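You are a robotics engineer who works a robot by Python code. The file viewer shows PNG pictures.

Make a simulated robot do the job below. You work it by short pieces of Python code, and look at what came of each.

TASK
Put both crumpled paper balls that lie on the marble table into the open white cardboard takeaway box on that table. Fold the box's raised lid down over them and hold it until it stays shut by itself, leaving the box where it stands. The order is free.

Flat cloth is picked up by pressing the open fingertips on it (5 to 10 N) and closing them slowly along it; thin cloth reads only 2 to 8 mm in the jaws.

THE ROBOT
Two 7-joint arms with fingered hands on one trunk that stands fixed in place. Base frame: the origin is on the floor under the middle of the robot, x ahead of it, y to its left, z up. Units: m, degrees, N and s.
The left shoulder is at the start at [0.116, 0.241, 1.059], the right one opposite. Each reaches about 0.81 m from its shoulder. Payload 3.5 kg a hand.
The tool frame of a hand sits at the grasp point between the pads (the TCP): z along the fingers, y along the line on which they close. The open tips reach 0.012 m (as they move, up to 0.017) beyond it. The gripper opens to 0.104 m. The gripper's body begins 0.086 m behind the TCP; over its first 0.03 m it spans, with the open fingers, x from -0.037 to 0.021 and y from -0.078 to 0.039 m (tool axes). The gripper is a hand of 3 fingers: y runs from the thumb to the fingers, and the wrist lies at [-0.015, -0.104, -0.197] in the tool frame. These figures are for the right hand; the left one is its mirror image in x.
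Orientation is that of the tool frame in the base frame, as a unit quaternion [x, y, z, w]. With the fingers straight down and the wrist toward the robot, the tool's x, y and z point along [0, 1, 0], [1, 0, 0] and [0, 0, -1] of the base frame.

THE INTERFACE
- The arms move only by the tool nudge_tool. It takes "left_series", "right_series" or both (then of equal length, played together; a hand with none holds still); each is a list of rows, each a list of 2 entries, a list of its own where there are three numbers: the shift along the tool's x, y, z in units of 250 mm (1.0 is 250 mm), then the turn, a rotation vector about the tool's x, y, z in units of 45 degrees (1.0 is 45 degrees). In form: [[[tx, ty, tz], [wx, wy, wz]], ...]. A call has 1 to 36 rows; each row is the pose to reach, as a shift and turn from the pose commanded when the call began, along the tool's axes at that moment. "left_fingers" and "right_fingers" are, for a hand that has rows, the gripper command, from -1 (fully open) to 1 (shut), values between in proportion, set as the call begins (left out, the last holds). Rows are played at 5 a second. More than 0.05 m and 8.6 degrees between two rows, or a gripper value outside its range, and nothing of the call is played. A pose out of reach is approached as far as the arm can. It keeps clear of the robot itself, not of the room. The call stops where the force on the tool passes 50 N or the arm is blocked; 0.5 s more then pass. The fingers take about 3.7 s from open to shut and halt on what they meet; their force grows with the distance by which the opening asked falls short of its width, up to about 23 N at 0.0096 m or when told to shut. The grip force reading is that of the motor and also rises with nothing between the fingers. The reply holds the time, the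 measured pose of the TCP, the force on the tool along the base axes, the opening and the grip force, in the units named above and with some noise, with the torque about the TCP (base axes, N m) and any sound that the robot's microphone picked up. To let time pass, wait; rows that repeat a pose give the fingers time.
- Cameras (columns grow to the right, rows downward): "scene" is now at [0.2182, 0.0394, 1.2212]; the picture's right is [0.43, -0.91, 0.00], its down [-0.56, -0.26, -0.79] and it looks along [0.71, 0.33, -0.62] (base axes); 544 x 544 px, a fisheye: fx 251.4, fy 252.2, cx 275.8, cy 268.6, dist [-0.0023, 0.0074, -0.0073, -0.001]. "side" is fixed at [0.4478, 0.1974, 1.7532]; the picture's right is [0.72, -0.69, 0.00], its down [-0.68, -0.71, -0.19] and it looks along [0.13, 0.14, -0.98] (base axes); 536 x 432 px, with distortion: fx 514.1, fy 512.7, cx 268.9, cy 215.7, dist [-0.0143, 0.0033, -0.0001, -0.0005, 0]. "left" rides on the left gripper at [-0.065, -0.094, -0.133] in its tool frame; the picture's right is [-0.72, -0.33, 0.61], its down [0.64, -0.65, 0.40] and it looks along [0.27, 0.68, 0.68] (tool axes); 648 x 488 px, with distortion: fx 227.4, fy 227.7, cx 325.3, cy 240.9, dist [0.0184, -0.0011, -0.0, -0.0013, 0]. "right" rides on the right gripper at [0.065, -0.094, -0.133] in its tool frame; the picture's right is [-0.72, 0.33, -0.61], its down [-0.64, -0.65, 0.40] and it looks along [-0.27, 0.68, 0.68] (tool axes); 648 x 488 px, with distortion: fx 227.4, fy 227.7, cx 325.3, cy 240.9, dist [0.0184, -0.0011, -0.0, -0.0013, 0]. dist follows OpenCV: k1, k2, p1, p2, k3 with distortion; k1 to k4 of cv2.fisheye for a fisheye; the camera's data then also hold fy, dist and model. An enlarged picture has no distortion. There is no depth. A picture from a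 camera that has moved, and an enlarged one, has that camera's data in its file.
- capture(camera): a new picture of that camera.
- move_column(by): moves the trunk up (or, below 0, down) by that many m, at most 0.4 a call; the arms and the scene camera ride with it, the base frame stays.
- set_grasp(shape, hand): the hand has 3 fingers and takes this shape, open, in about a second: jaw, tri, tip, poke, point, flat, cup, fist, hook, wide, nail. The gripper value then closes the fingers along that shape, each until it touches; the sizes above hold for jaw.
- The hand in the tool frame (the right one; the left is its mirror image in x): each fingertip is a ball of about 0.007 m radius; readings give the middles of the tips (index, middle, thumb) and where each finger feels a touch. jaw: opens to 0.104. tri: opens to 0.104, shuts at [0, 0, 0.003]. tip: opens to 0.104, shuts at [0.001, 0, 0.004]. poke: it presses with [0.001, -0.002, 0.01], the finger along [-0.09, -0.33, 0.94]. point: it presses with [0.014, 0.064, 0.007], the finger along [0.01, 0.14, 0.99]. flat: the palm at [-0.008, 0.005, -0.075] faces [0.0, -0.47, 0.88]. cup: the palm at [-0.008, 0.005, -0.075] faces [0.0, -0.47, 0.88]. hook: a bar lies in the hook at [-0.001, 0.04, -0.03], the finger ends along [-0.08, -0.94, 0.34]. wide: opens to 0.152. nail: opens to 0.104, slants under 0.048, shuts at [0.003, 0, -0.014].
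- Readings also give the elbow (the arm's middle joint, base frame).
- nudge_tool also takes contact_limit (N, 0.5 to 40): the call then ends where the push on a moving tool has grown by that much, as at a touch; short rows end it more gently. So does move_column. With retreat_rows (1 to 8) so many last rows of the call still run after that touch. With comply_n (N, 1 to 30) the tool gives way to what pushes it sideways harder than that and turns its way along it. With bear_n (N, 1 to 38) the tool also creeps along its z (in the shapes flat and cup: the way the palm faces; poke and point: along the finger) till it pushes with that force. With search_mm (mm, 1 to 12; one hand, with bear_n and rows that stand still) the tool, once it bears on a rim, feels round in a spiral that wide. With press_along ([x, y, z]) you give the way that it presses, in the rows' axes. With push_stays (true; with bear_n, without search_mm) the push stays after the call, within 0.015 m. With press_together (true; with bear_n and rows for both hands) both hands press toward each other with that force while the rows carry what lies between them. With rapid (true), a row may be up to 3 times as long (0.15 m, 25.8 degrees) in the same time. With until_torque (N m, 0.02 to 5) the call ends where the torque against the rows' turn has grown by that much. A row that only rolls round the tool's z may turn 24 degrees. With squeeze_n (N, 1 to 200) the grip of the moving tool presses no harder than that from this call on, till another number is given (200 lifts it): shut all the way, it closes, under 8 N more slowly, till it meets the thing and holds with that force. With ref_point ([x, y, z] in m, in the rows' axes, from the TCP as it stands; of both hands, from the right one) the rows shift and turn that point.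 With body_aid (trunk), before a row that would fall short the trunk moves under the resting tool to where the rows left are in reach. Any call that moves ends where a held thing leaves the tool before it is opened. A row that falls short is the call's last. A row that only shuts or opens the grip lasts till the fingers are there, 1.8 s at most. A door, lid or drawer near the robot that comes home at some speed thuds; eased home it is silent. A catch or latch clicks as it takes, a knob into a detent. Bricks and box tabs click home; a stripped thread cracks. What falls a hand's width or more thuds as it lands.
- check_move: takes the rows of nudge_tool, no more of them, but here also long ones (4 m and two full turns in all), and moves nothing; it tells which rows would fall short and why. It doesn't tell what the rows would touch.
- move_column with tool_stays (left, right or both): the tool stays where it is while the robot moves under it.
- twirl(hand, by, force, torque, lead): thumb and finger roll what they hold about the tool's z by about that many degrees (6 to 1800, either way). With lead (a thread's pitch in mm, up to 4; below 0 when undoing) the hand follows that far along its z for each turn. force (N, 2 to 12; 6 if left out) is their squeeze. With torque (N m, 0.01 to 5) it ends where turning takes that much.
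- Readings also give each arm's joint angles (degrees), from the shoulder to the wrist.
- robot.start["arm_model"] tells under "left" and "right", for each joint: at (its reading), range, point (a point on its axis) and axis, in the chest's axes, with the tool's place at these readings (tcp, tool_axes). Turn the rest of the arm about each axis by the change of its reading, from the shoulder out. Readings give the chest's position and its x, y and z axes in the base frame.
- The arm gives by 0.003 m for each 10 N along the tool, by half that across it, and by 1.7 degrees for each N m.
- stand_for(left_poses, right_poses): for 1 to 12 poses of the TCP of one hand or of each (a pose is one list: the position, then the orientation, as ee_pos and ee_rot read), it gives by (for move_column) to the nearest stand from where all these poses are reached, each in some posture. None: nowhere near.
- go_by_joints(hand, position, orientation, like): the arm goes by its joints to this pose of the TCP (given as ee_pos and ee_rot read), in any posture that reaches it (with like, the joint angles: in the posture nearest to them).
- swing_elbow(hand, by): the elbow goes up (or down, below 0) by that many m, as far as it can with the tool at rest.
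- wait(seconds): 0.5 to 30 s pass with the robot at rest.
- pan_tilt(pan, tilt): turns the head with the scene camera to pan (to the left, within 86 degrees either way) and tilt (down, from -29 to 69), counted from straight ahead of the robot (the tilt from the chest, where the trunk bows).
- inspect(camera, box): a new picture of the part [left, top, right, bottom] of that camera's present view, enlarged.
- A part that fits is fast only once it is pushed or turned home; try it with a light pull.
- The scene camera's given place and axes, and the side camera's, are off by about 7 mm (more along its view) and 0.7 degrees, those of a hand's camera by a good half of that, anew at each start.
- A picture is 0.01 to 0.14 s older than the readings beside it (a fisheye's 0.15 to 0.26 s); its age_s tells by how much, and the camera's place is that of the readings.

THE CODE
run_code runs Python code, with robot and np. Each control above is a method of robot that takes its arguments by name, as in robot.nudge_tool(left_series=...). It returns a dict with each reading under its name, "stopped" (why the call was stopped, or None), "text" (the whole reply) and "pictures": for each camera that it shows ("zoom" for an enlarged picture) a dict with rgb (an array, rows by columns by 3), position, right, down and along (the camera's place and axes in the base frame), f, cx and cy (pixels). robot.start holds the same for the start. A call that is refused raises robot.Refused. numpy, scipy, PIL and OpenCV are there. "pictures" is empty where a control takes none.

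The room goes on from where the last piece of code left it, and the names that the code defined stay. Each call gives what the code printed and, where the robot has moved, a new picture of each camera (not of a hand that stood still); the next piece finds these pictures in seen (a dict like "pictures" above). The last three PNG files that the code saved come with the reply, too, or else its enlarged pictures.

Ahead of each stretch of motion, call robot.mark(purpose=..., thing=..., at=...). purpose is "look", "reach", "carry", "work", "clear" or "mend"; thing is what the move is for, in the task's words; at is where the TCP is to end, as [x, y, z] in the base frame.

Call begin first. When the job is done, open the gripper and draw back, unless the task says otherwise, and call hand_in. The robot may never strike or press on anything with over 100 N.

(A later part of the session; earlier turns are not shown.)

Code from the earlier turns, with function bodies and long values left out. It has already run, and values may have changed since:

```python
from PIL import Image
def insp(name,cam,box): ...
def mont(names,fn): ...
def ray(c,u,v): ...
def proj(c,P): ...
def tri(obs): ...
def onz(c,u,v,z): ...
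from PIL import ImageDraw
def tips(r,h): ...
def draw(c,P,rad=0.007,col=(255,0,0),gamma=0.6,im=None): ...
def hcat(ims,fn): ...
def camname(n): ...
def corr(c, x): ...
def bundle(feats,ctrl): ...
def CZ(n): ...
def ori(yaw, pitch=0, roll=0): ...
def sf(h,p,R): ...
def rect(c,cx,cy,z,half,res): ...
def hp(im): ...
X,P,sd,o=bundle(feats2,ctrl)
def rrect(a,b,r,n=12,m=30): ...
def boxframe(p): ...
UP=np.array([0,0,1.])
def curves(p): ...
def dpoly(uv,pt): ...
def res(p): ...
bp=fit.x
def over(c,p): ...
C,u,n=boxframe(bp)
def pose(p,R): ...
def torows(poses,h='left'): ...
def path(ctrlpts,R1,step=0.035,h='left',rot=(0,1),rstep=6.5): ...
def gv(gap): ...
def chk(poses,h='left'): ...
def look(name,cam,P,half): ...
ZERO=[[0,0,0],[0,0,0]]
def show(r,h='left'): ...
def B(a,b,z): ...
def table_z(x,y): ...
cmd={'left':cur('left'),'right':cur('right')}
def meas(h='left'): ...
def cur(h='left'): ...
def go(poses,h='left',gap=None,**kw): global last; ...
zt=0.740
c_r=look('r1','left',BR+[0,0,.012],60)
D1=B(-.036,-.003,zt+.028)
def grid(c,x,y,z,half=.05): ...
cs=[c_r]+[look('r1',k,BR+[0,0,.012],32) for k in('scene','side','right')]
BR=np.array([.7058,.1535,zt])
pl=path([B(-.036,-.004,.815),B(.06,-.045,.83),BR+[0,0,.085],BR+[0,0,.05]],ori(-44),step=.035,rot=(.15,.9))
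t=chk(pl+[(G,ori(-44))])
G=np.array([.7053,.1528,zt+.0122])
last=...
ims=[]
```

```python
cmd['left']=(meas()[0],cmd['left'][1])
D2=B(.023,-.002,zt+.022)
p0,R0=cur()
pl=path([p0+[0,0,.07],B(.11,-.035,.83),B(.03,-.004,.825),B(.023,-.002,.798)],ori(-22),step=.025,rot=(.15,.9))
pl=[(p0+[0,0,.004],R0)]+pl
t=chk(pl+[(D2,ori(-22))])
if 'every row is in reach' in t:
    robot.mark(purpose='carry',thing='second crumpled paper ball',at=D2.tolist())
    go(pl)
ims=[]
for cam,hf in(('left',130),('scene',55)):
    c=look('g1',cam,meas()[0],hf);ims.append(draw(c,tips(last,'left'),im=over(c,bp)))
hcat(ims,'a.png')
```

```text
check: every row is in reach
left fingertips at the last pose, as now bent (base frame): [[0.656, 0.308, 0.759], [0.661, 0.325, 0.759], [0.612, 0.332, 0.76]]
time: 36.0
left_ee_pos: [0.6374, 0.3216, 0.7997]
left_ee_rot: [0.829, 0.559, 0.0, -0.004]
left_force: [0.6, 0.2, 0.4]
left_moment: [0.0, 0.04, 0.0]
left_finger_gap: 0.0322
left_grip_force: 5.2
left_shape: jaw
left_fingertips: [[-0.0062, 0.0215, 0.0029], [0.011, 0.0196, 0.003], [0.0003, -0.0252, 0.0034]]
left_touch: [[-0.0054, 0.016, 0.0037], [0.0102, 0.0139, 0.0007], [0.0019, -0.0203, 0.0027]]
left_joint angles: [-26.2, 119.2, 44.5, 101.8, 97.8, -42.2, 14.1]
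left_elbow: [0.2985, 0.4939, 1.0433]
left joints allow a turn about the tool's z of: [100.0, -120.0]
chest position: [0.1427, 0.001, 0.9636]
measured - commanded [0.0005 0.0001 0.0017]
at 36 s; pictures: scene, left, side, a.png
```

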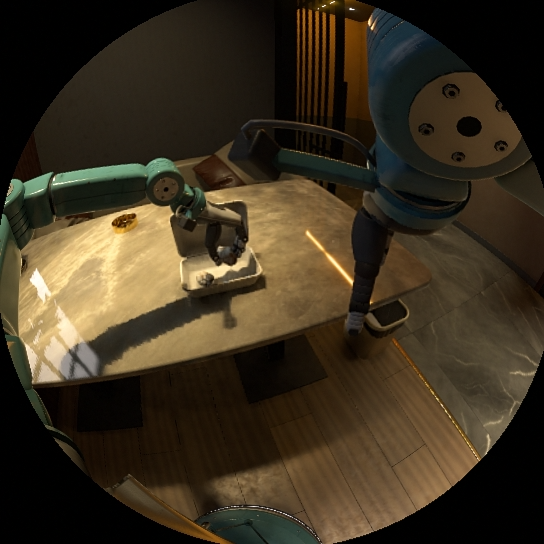

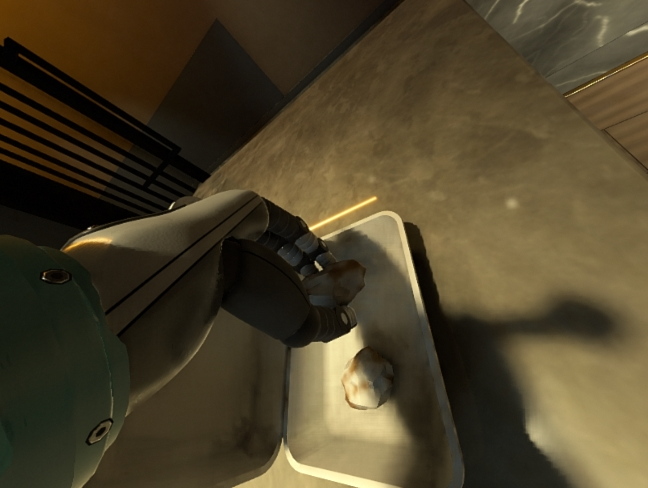

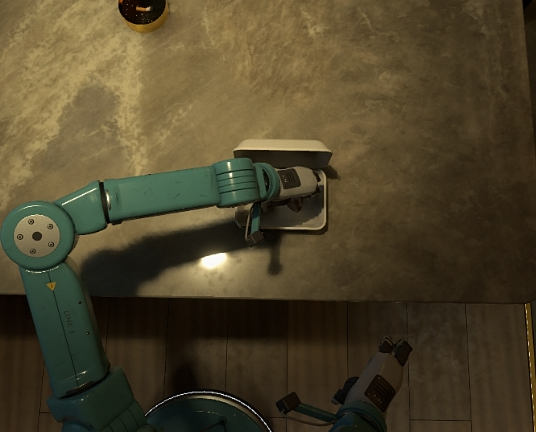

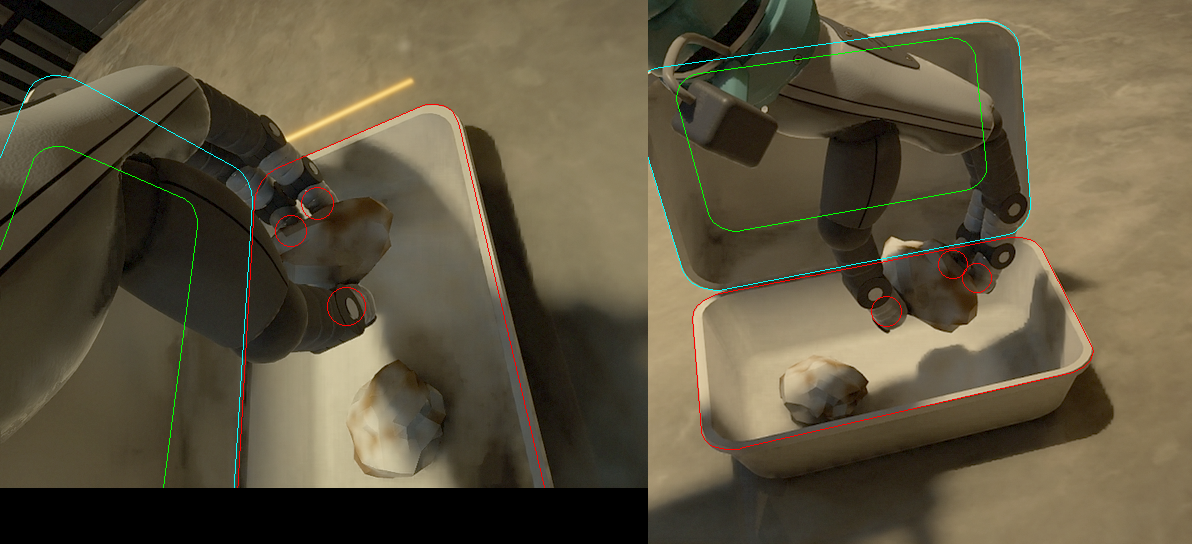

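```python
D2=B(.023,-.002,zt+.020)
robot.mark(purpose='carry',thing='second crumpled paper ball',at=D2.tolist())
go(path([D2],ori(-22),step=.013))
robot.mark(purpose='clear',thing='second crumpled paper ball',at=D2.tolist())
last=robot.nudge_tool(left_series=[ZERO],left_fingers=gv(.052));show(last)
ims=[]
for cam,hf in(('left',130),('scene',55)):
    c=look('g1',cam,meas()[0],hf);ims.append(draw(c,tips(last,'left'),im=over(c,bp)))
hcat(ims,'a.png')
```

```text
time: 37.3
left_ee_pos: [0.6379, 0.3218, 0.7606]
left_ee_rot: [0.829, 0.559, -0.002, -0.001]
left_force: [0.6, 0.8, -1.5]
left_moment: [-0.04, 0.01, 0.0]
left_finger_gap: 0.0322
left_grip_force: 4.5
left_shape: jaw
left_fingertips: [[-0.0062, 0.0215, 0.0029], [0.011, 0.0196, 0.003], [0.0003, -0.0252, 0.0034]]
left_touch: [[-0.005, 0.0167, 0.0039], [0.0103, 0.0135, 0.0016], [0.0018, -0.0203, 0.0026]]
left_joint angles: [-30.1, 119.2, 42.3, 102.4, 93.8, -36.4, 16.4]
left_elbow: [0.3043, 0.4929, 1.0336]
left joints allow a turn about the tool's z of: [100.0, -120.0]
chest position: [0.1427, 0.001, 0.9636]
measured - commanded [0.001  0.0003 0.0006]
time: 38.6
left_ee_pos: [0.638, 0.3217, 0.7609]
left_ee_rot: [0.829, 0.559, -0.002, -0.001]
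left_force: [0.0, -0.3, 0.1]
left_mean force: [-0.07, 0.16, 0.05]
left_moment: [0.01, -0.03, 0.01]
left_finger_gap: 0.0505
left_grip_force: 0.2
left_shape: jaw
left_fingertips: [[-0.0051, 0.0321, 0.0042], [0.0117, 0.0335, 0.0041], [-0.0001, -0.0335, 0.003]]
left_joint angles: [-30.1, 119.2, 42.3, 102.4, 93.9, -36.5, 16.4]
left_elbow: [0.3043, 0.4929, 1.0336]
left joints allow a turn about the tool's z of: [100.0, -120.0]
chest position: [0.1427, 0.001, 0.9636]
at 39 s; pictures: scene, left, side, a.png
```

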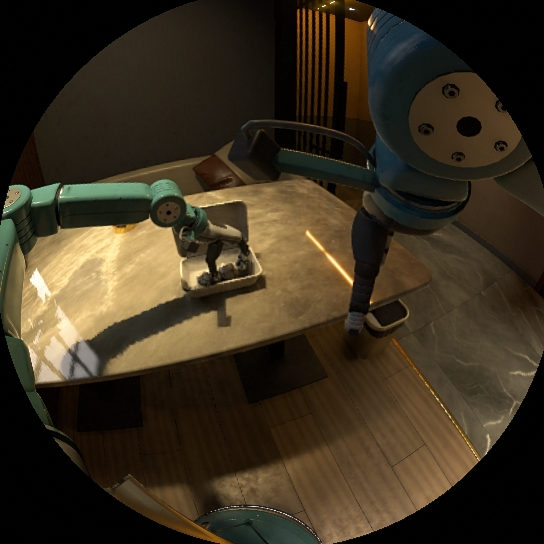

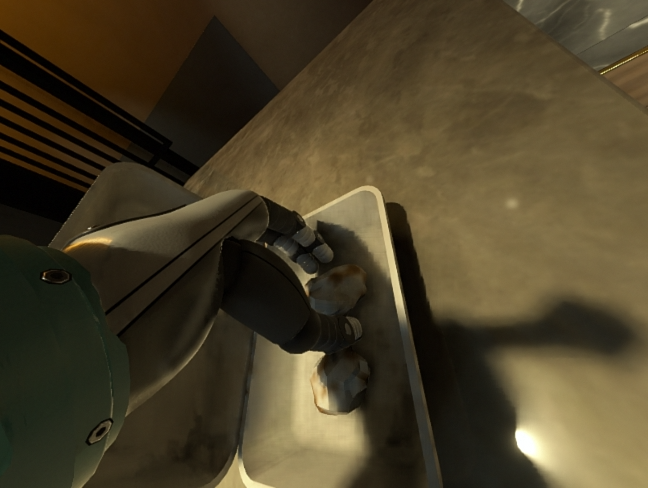

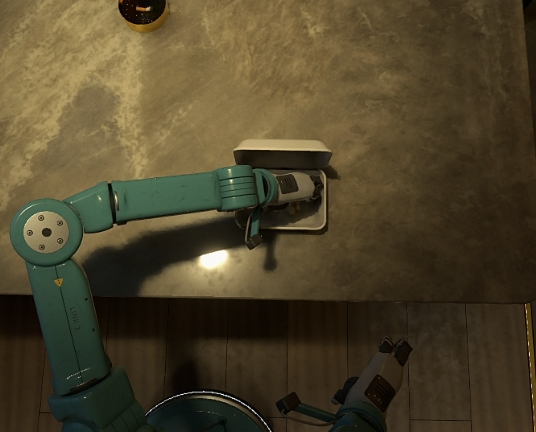

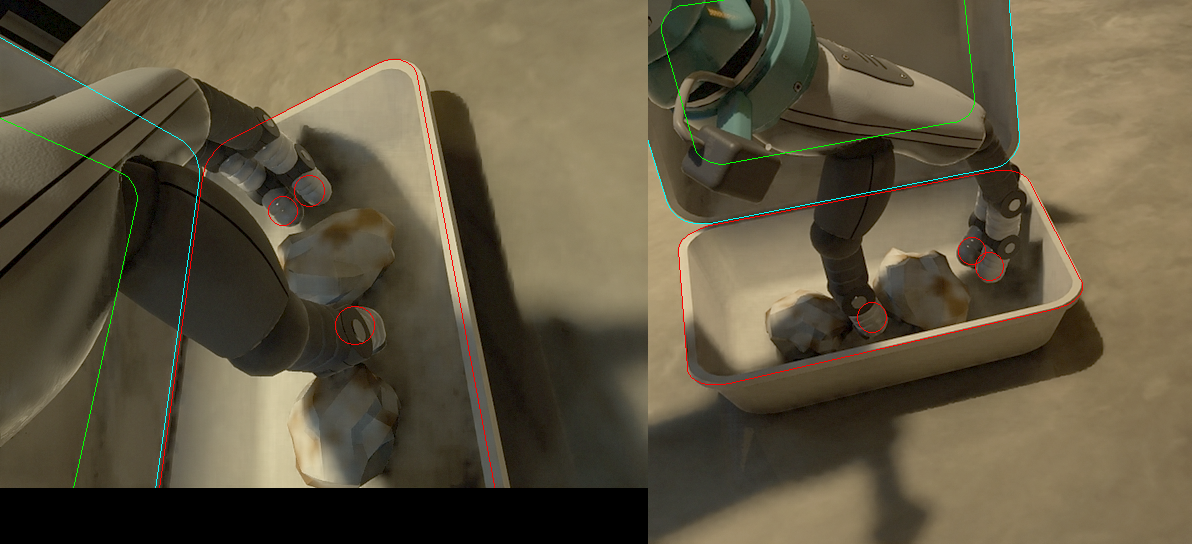

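```python
Hh=C+(bp[5]+.001)*n
TIP=np.array([.0026,.0586,.0038])
def lidpt(th,s,w,a=0):
    th=np.radians(th);return Hh+a*u+s*(-np.cos(th)*n+np.sin(th)*UP)+w*(np.sin(th)*n+np.cos(th)*UP)
RL=ori(42)
def lidpose(th,s,w,R=RL): return (lidpt(th,s,w)-R.apply(TIP),R)
A0=lidpose(88.4,.099,.042)[0];print('start of arc',(A0-C)@u,(A0-C)@n,A0[2])
pl=path([B(.020,-.002,.82),B(.005,-.045,.89),B(.002,-.02,.945),np.r_[A0[:2],.94]+.004*n,A0],RL,step=.032,rot=(.12,.8),rstep=8)
# rough clearance to the lid
cv=curves(bp);lidpts=[]
for f in np.linspace(0,1,4):
    q=cv['lid']*(1-f)+cv['top']*f
    for a,b in zip(q[:-1],q[1:]): lidpts+=list(np.linspace(a,b,max(2,int(np.linalg.norm(b-a)/.004))))
lidpts=np.array(lidpts)
hand=np.array([[-.006,.058,.004,.008],[.011,.059,.004,.008],[.014,.065,-.012,.009],[-.006,.054,-.012,.009],[.017,.062,-.04,.01],[-.008,.047,-.036,.01],[.017,.03,-.075,.012],[-.01,.028,-.075,.012],[0,-.059,.002,.009],[0,-.055,-.03,.012],[0,-.04,-.07,.02],[.008,-.01,-.1,.03],[.012,-.06,-.15,.045],[-.065,-.094,-.133,.03]])
for p,R in pl:
    q=p+R.apply(hand[:,:3]);d=np.linalg.norm(q[:,None]-lidpts[None],axis=2).min(1)-hand[:,3]
    print(np.round([(p-C)@u,(p-C)@n,p[2]],3),round(d.min(),3),d.argmin())
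def sof(th): return .083+(.099-.083)*th/88.4
arc=[lidpose(th,sof(th),.0315) for th in np.linspace(88.4,0,12)]
print(len(pl));chk(pl+arc)
```

```text
start of arc -0.0003719542071800389 0.042047062342009736 0.8810905781809186
[ 0.023 -0.002  0.768] 0.016 2
[ 0.022 -0.003  0.779] 0.018 4
[ 0.021 -0.004  0.793] 0.019 4
[ 0.019 -0.006  0.809] 0.021 4
[ 0.017 -0.011  0.828] 0.025 2
[ 0.014 -0.019  0.847] 0.017 4
[ 0.01  -0.03   0.867] 0.022 4
[ 0.006 -0.037  0.889] 0.025 2
[ 0.004 -0.034  0.913] 0.028 1
[ 0.003 -0.022  0.933] 0.028 1
[ 0.001 -0.001  0.942] 0.031 1
[0.001 0.02  0.941] 0.035 0
[0.    0.035 0.93 ] 0.033 0
[-0.     0.041  0.914] 0.023 0
[-0.     0.042  0.9  ] 0.013 0
[-0.     0.042  0.889] 0.009 0
[-0.     0.042  0.881] 0.007 3
17
check: every row is in reach
left fingertips at the last pose, as now bent (base frame): [[0.593, 0.301, 0.81], [0.583, 0.314, 0.81], [0.54, 0.261, 0.811]]
at 39 s; pictures: scene, side
```

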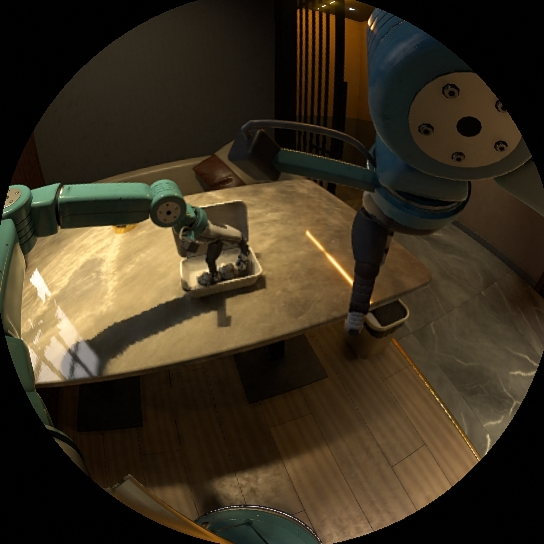

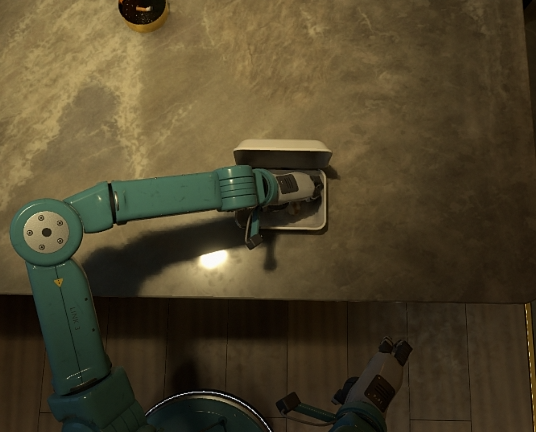

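```python
A0=lidpose(88.4,.099,.045)[0]
pl=path([B(.016,-.002,.82),B(.005,-.045,.89),B(.002,-.02,.94),np.r_[A0[:2],.935]+.004*n,A0],RL,step=.032,rot=(.12,.8),rstep=8)[1:]
robot.mark(purpose='reach',thing="box's raised lid",at=A0.tolist())
go(pl,gap=.104)
def lidviews(th,fn='a.png',p=None):
    q=(bp if p is None else p).copy();q[7]=np.radians(th);ims=[]
    for cam,hf in(('left',150),('scene',60),('side',65),('right',110)):
        c=look('l',cam,B(0,.01,.81),hf);ims.append(draw(c,tips(last,'left'),im=over(c,q)))
    hcat(ims[:2],'a.png');hcat(ims[2:],'b.png')
lidviews(88.4)
```

```text
time: 42.2
left_ee_pos: [0.6542, 0.3722, 0.8828]
left_ee_rot: [0.406, 0.914, -0.002, -0.001]
left_force: [-0.9, -0.5, 0.4]
left_moment: [0.0, -0.01, -0.01]
left_finger_gap: 0.0976
left_grip_force: 0.0
left_shape: jaw
left_fingertips: [[-0.0065, 0.0596, 0.0031], [0.0111, 0.0593, 0.0039], [0.0001, -0.0589, 0.0017]]
left_joint angles: [-14.7, 135.7, 38.3, 96.0, 86.3, -71.1, 84.0]
left_elbow: [0.3167, 0.4399, 1.1216]
left joints allow a turn about the tool's z of: [130.0, -50.0]
chest position: [0.1427, 0.001, 0.9636]
measured - commanded [0.0005 0.0009 0.0016]
at 45 s; pictures: scene, left, side, a.png, b.png
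```

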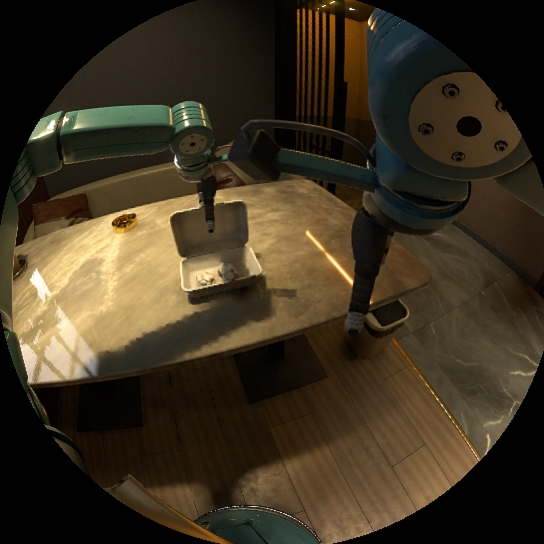

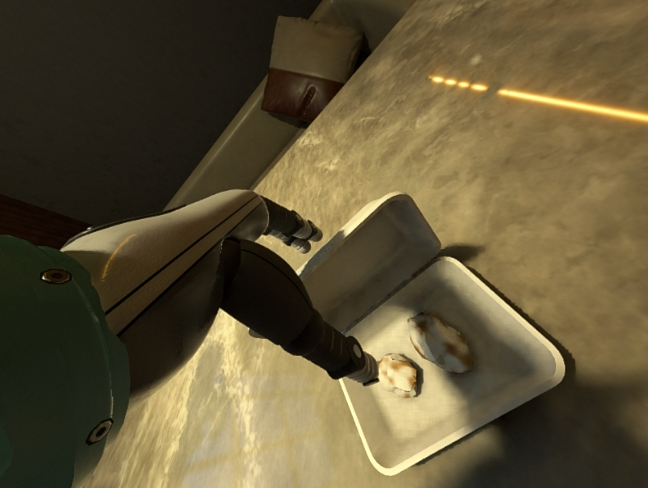

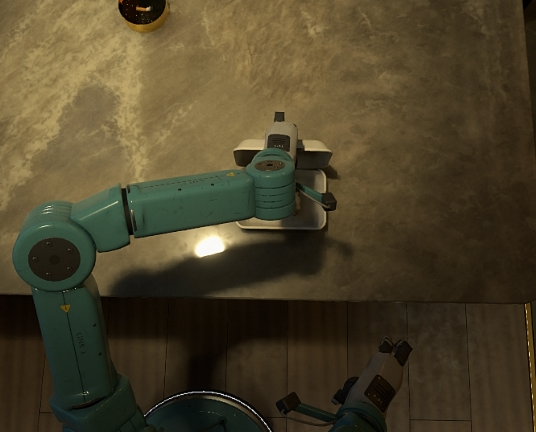

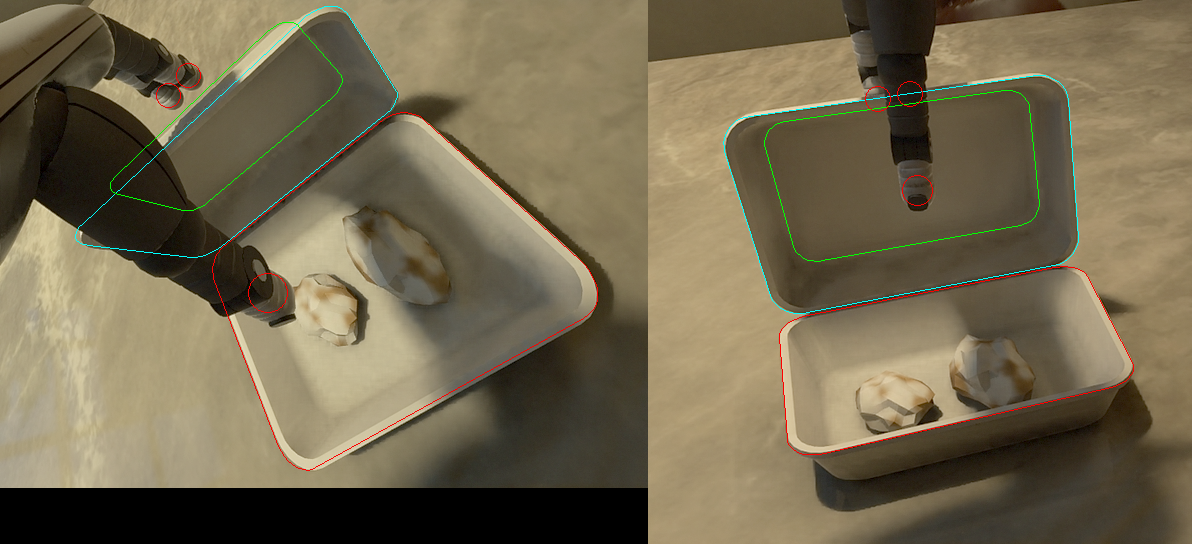

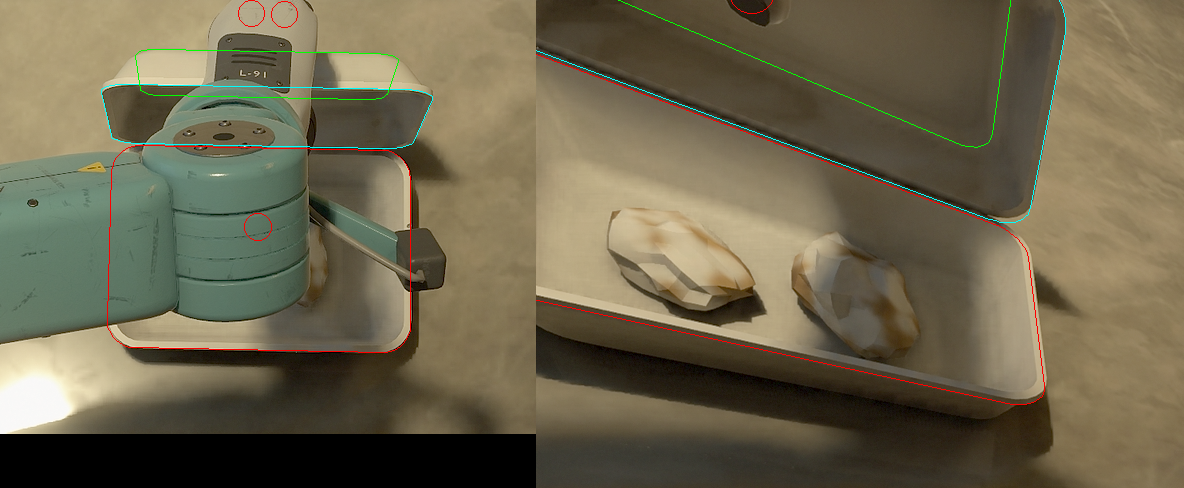

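```python
cmd['left']=(meas()[0],cmd['left'][1])
robot.mark(purpose='work',thing="box's raised lid",at=lidpose(0,sof(0),.0315)[0].tolist())
pl=[lidpose(88.4,.0985,.040),lidpose(88.4,.098,.033)]+[lidpose(th,sof(th)-.001,.0315) for th in (84,79,74,69,64,59,55)]
go(pl)
lidviews(55)
```

```text
time: 48.1
left_ee_pos: [0.605, 0.3239, 0.8742]
left_ee_rot: [0.406, 0.914, -0.001, -0.001]
left_force: [-0.1, -0.8, -0.2]
left_moment: [0.03, 0.01, 0.0]
left_finger_gap: 0.0976
left_grip_force: 0.0
left_shape: jaw
left_fingertips: [[-0.0065, 0.0596, 0.0031], [0.0111, 0.0593, 0.0039], [0.0001, -0.0589, 0.0017]]
left_joint angles: [-10.8, 135.4, 39.6, 111.0, 85.0, -75.7, 96.9]
left_elbow: [0.3067, 0.44, 1.1355]
left joints allow a turn about the tool's z of: [170.0, -60.0]
chest position: [0.1426, 0.001, 0.9637]
measured - commanded [ 0.0002  0.0015 -0.0001]
at 51 s; pictures: scene, left, side, a.png, b.png
```

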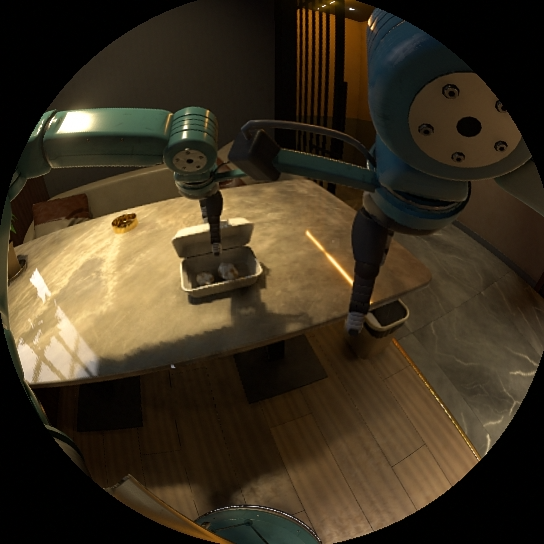

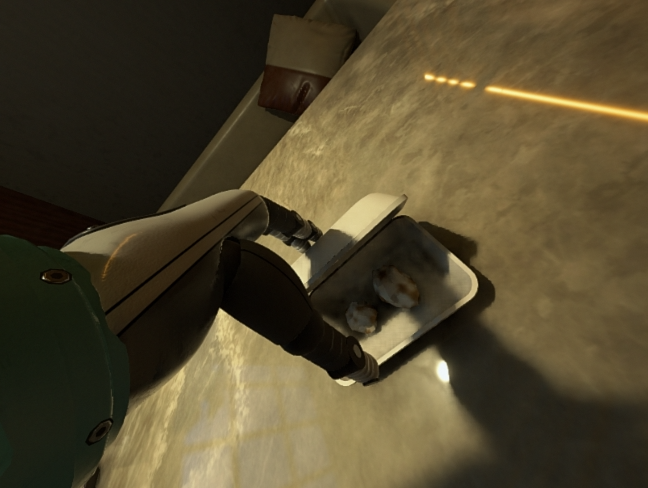

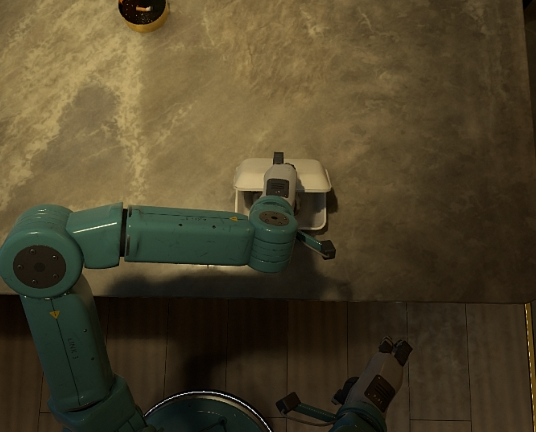

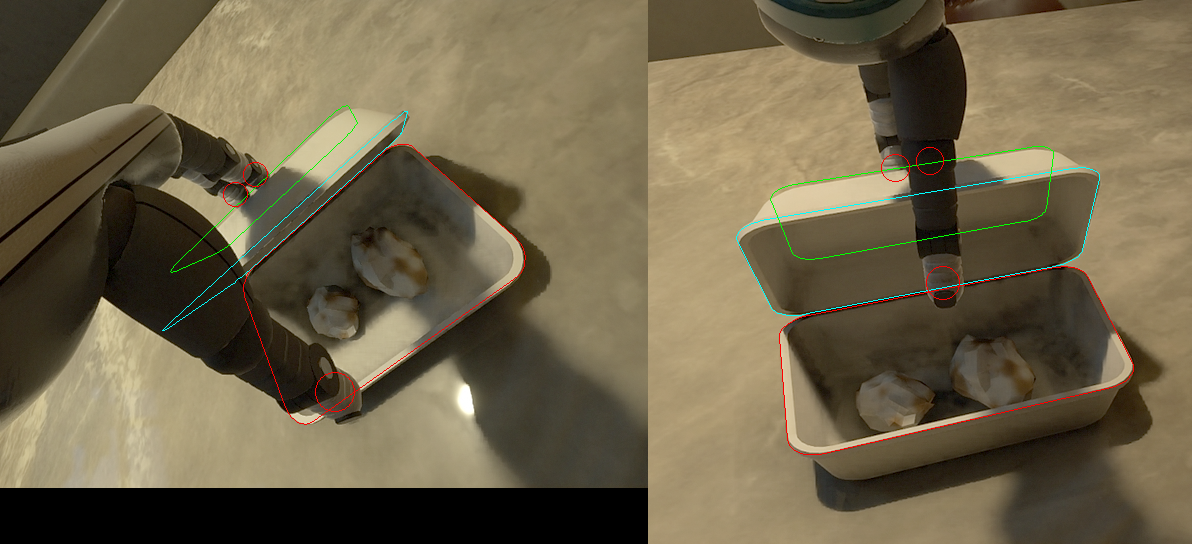

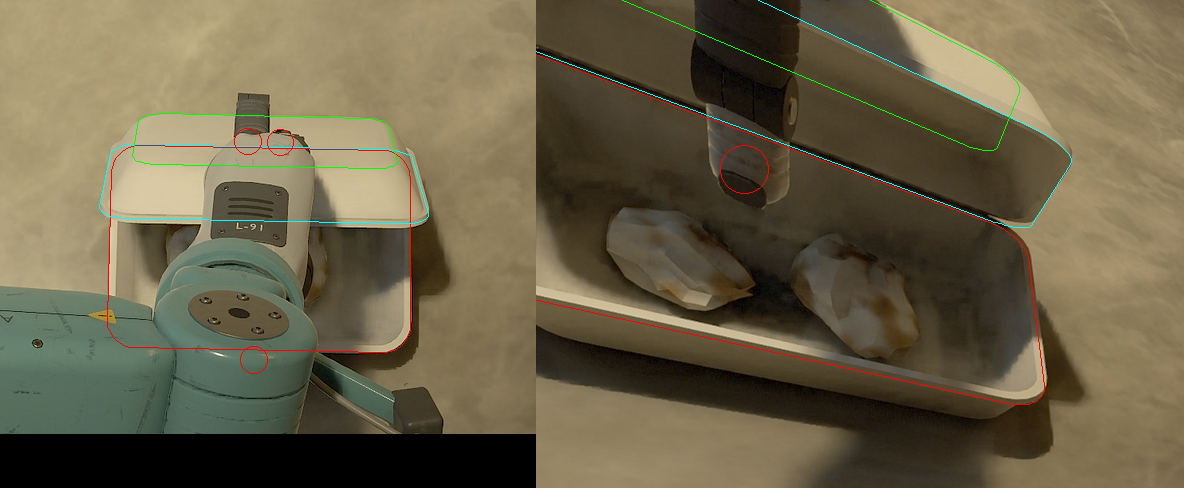

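```python
robot.mark(purpose='work',thing="box's raised lid",at=lidpose(0,sof(0),.0315)[0].tolist())
r=go([lidpose(th,sof(th)-.001,.0315) for th in (50,44,38,32,26,20,14,9)])
if r['stopped'] is None:
    pe=lidpose(0,sof(0)-.001,.0315)[0]
    r=go([lidpose(th,sof(th)-.001,.0315) for th in (6.5,4,2,1,0)]+[(pe-[0,0,d],RL) for d in(.0015,.003,.0045,.006)],contact_limit=3.5)
lidviews(0)
```

```text
time: 53.7
left_ee_pos: [0.5684, 0.286, 0.8236]
left_ee_rot: [0.405, 0.914, -0.001, -0.001]
left_force: [0.2, 0.2, -0.7]
left_moment: [0.0, -0.02, 0.03]
left_finger_gap: 0.0976
left_grip_force: 0.0
left_shape: jaw
left_fingertips: [[-0.0065, 0.0596, 0.0031], [0.0111, 0.0593, 0.0039], [0.0001, -0.0589, 0.0017]]
left_joint angles: [-16.6, 135.7, 42.6, 123.0, 78.9, -78.0, 112.4]
left_elbow: [0.3222, 0.4355, 1.1194]
left joints allow a turn about the tool's z of: [210.0, -70.0]
chest position: [0.1419, -0.0002, 0.9627]
heard: thud
measured - commanded [-0.0004 -0.0006 -0.0016]
time: 55.3
left_ee_pos: [0.568, 0.2834, 0.8173]
left_ee_rot: [0.405, 0.914, 0.0, 0.0]
left_force: [0.6, 0.2, 0.6]
left_moment: [0.05, -0.08, -0.02]
left_finger_gap: 0.0974
left_grip_force: 0.0
left_shape: jaw
left_fingertips: [[-0.0065, 0.0596, 0.0031], [0.0111, 0.0593, 0.0039], [0.0001, -0.0589, 0.0017]]
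left_touch: [-, [0.0076, 0.0625, 0.0108], -]
left_joint angles: [-17.4, 136.2, 42.3, 123.6, 77.9, -77.7, 114.0]
left_elbow: [0.3246, 0.4363, 1.1165]
left joints allow a turn about the tool's z of: [220.0, -70.0]
chest position: [0.1419, -0.0002, 0.9626]
stopped in row 5 (left hand): the force on the tool changed by as much as was asked; the commanded pose now lies on the row's line, as far along as the tool got
measured - commanded [0. 0. 0.]
at 58 s; pictures: scene, left, side, a.png, b.png
```

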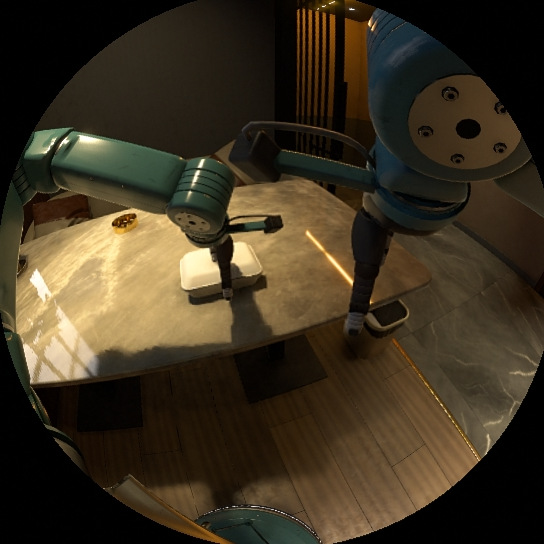

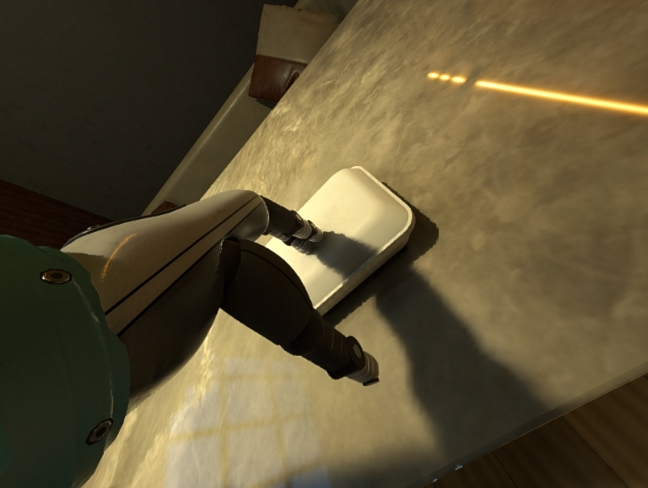

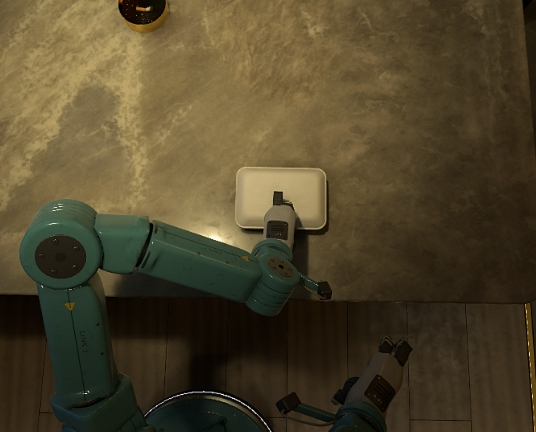

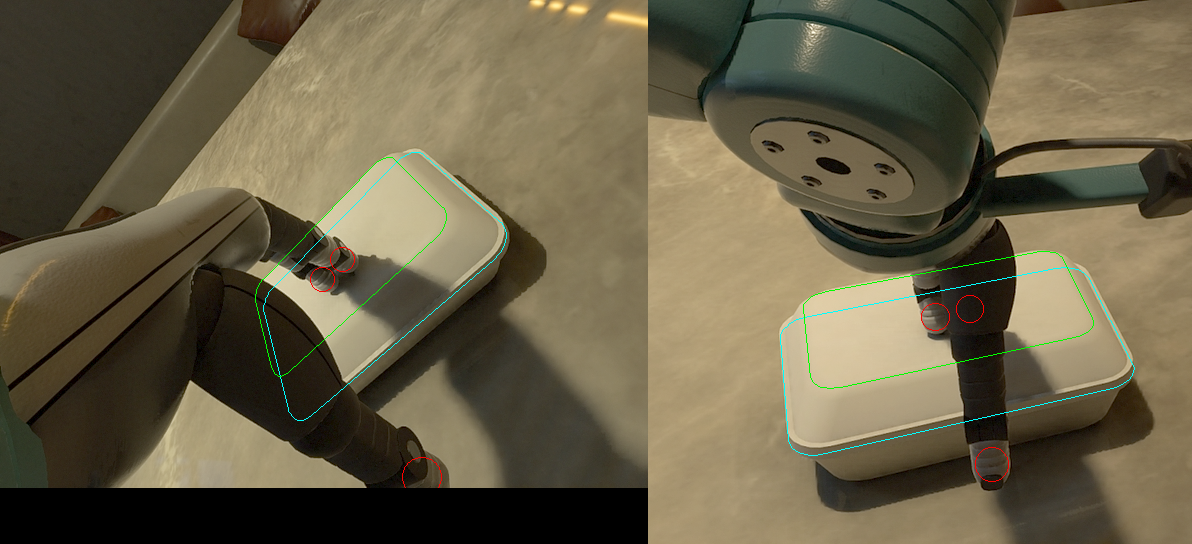

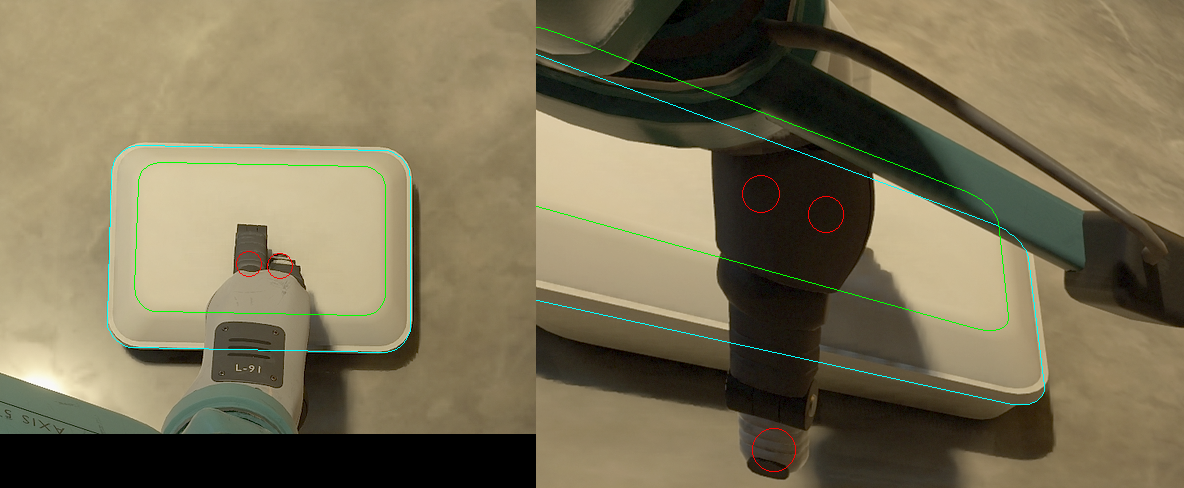

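```python
def seam(fn):
    ims=[]
    for cam,pt,hf in(('scene',B(-.07,-.055,.777),16),('scene',B(.07,-.055,.777),16),('right',B(.075,-.05,.777),28)):
        c=look('s',cam,pt,hf);ims.append(Image.fromarray((255*(c['rgb']/255.)**.65).astype(np.uint8)))
    hcat(ims,fn);return ims
s0=seam('a.png')
```

```text
at 62 s; pictures: a.png
```

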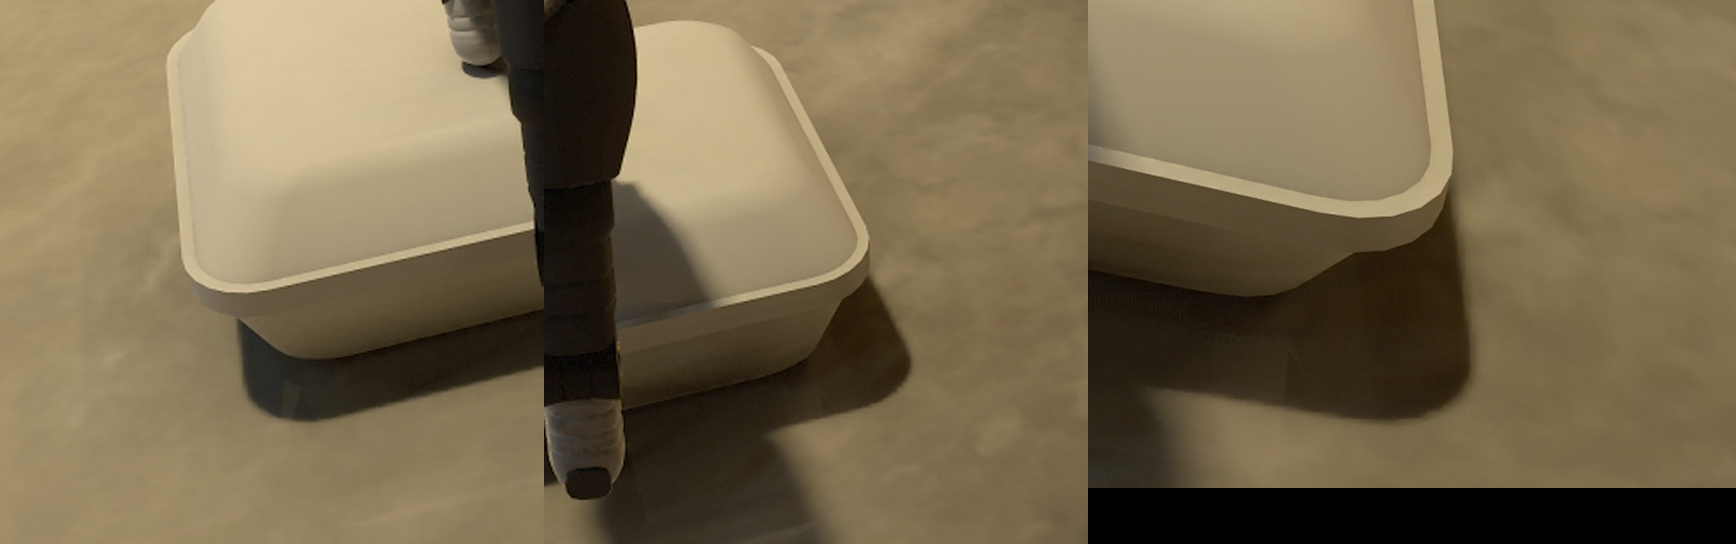

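```python
robot.mark(purpose='work',thing="box's lid",at=meas()[0].tolist())
last=robot.nudge_tool(left_series=[ZERO]*18,bear_n=3);show(last)
cmd['left']=meas()
p0,R0=cur()
robot.mark(purpose='clear',thing="box's lid",at=(p0+[0,0,.025]).tolist())
go([(p0+[0,0,d],R0) for d in(.003,.008,.016,.025)])
s1=seam('a.png')
```

```text
time: 66.4
left_ee_pos: [0.5681, 0.2837, 0.8169]
left_ee_rot: [0.405, 0.914, 0.0, -0.003]
left_force: [-0.5, -0.2, 1.6]
left_mean force: [-0.71, -0.19, 2.81]
left_moment: [0.05, -0.06, 0.04]
left_finger_gap: 0.097
left_grip_force: 0.1
left_shape: jaw
left_fingertips: [[-0.0065, 0.0596, 0.0031], [0.0108, 0.059, 0.0036], [0.0001, -0.0589, 0.0017]]
left_touch: [-, [0.0076, 0.0624, 0.011], -]
left_joint angles: [-17.5, 136.4, 42.2, 123.4, 78.0, -77.6, 113.8]
left_elbow: [0.3296, 0.4341, 1.1183]
left joints allow a turn about the tool's z of: [220.0, -70.0]
chest position: [0.1418, -0.0003, 0.9627]
time: 67.7
left_ee_pos: [0.5674, 0.2837, 0.8399]
left_ee_rot: [0.405, 0.914, -0.001, -0.002]
left_force: [0.0, -0.4, -0.7]
left_moment: [0.0, 0.0, -0.03]
left_finger_gap: 0.0976
left_grip_force: 0.0
left_shape: jaw
left_fingertips: [[-0.0065, 0.0596, 0.0031], [0.0106, 0.0596, 0.0042], [0.0001, -0.0589, 0.0017]]
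left_joint angles: [-14.6, 136.1, 43.4, 122.3, 81.6, -79.0, 110.6]
left_elbow: [0.3211, 0.4348, 1.1258]
left joints allow a turn about the tool's z of: [210.0, -60.0]
chest position: [0.1418, -0.0002, 0.9627]
measured - commanded [-0.0007  0.     -0.002 ]
at 70 s; pictures: scene, left, side, a.png
```

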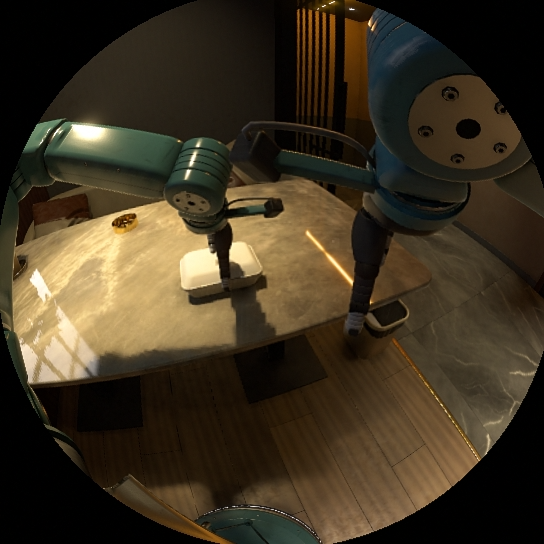

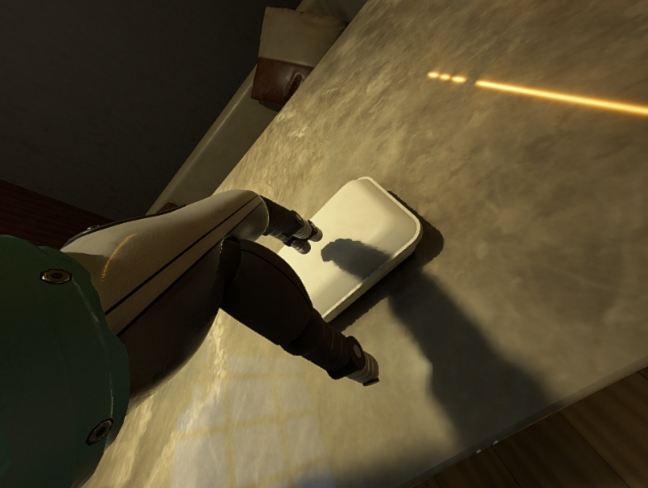

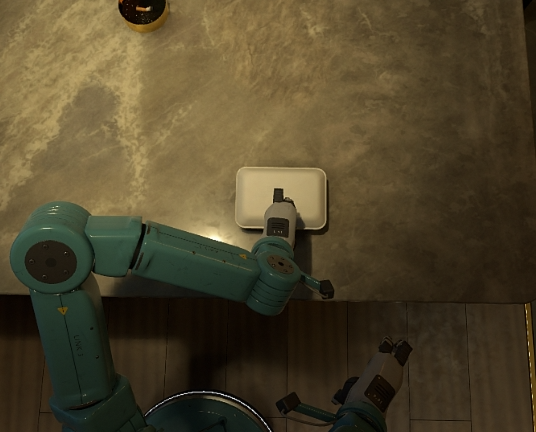

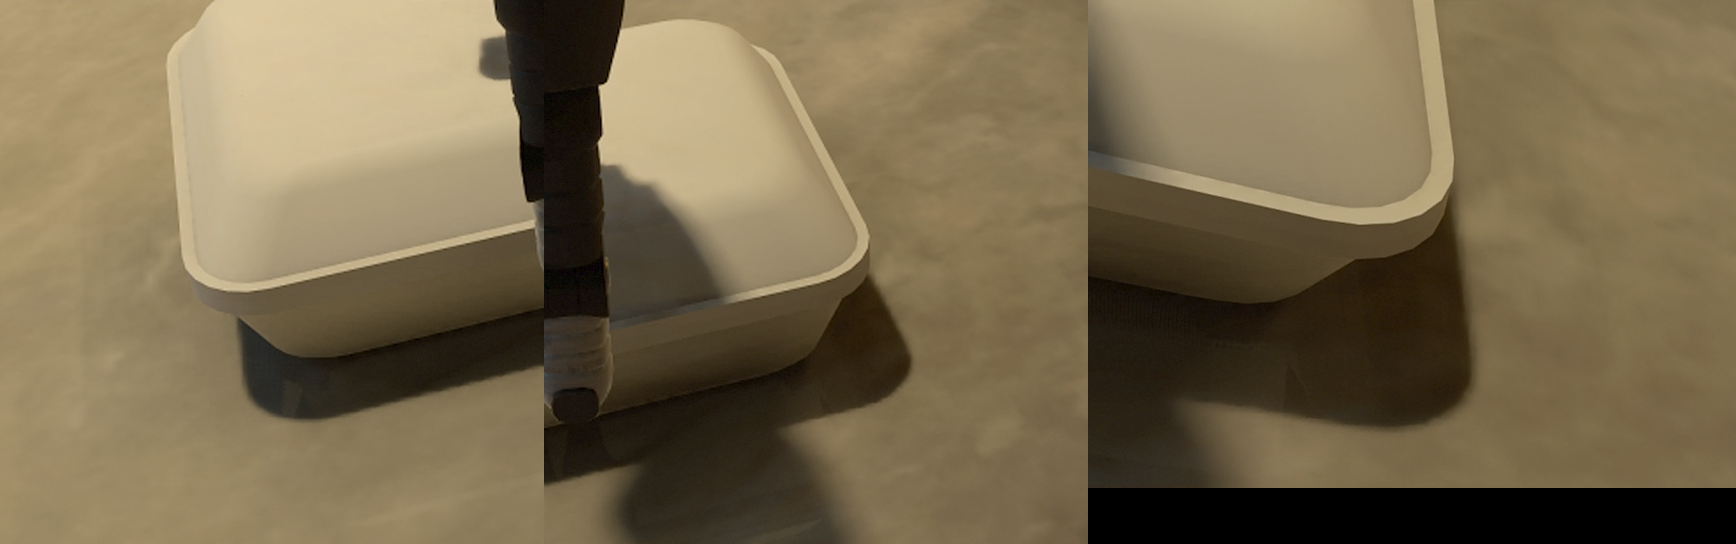

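```python
p0,R0=cur();Ef=np.array([.48,.44,.95])
pl=path([p0+[-.01,.02,.08],Ef],ori(35),step=.035)
t=chk(pl)
if 'every row is in reach' in t:
    robot.mark(purpose='clear',thing='takeaway box',at=Ef.tolist())
    go(pl,gap=.104)
    last=robot.wait(seconds=5);print(last['time'],[l for l in last['text'].split('\n') if 'heard' in l])
lidviews(0);s2=seam('c.png')
```

```text
check: every row is in reach
left fingertips at the last pose, as now bent (base frame): [[0.531, 0.47, 0.945], [0.522, 0.484, 0.944], [0.431, 0.407, 0.947]]
time: 74.6
left_ee_pos: [0.4802, 0.4413, 0.9481]
left_ee_rot: [0.461, 0.888, 0.002, 0.0]
left_force: [0.3, -0.9, -0.3]
left_moment: [0.01, 0.01, 0.02]
left_finger_gap: 0.0976
left_grip_force: 0.1
left_shape: jaw
left_fingertips: [[-0.0065, 0.0596, 0.0031], [0.0106, 0.0596, 0.0042], [0.0001, -0.0589, 0.0017]]
left_joint angles: [19.1, 97.6, 40.6, 122.2, 81.0, -102.6, 64.3]
left_elbow: [0.1872, 0.5368, 1.0136]
left joints allow a turn about the tool's z of: [170.0, -120.0]
chest position: [0.1419, -0.0001, 0.9642]
measured - commanded [ 0.0002  0.0013 -0.0019]
79.8 []
at 85 s; pictures: scene, left, side, a.png, b.png, c.png
```

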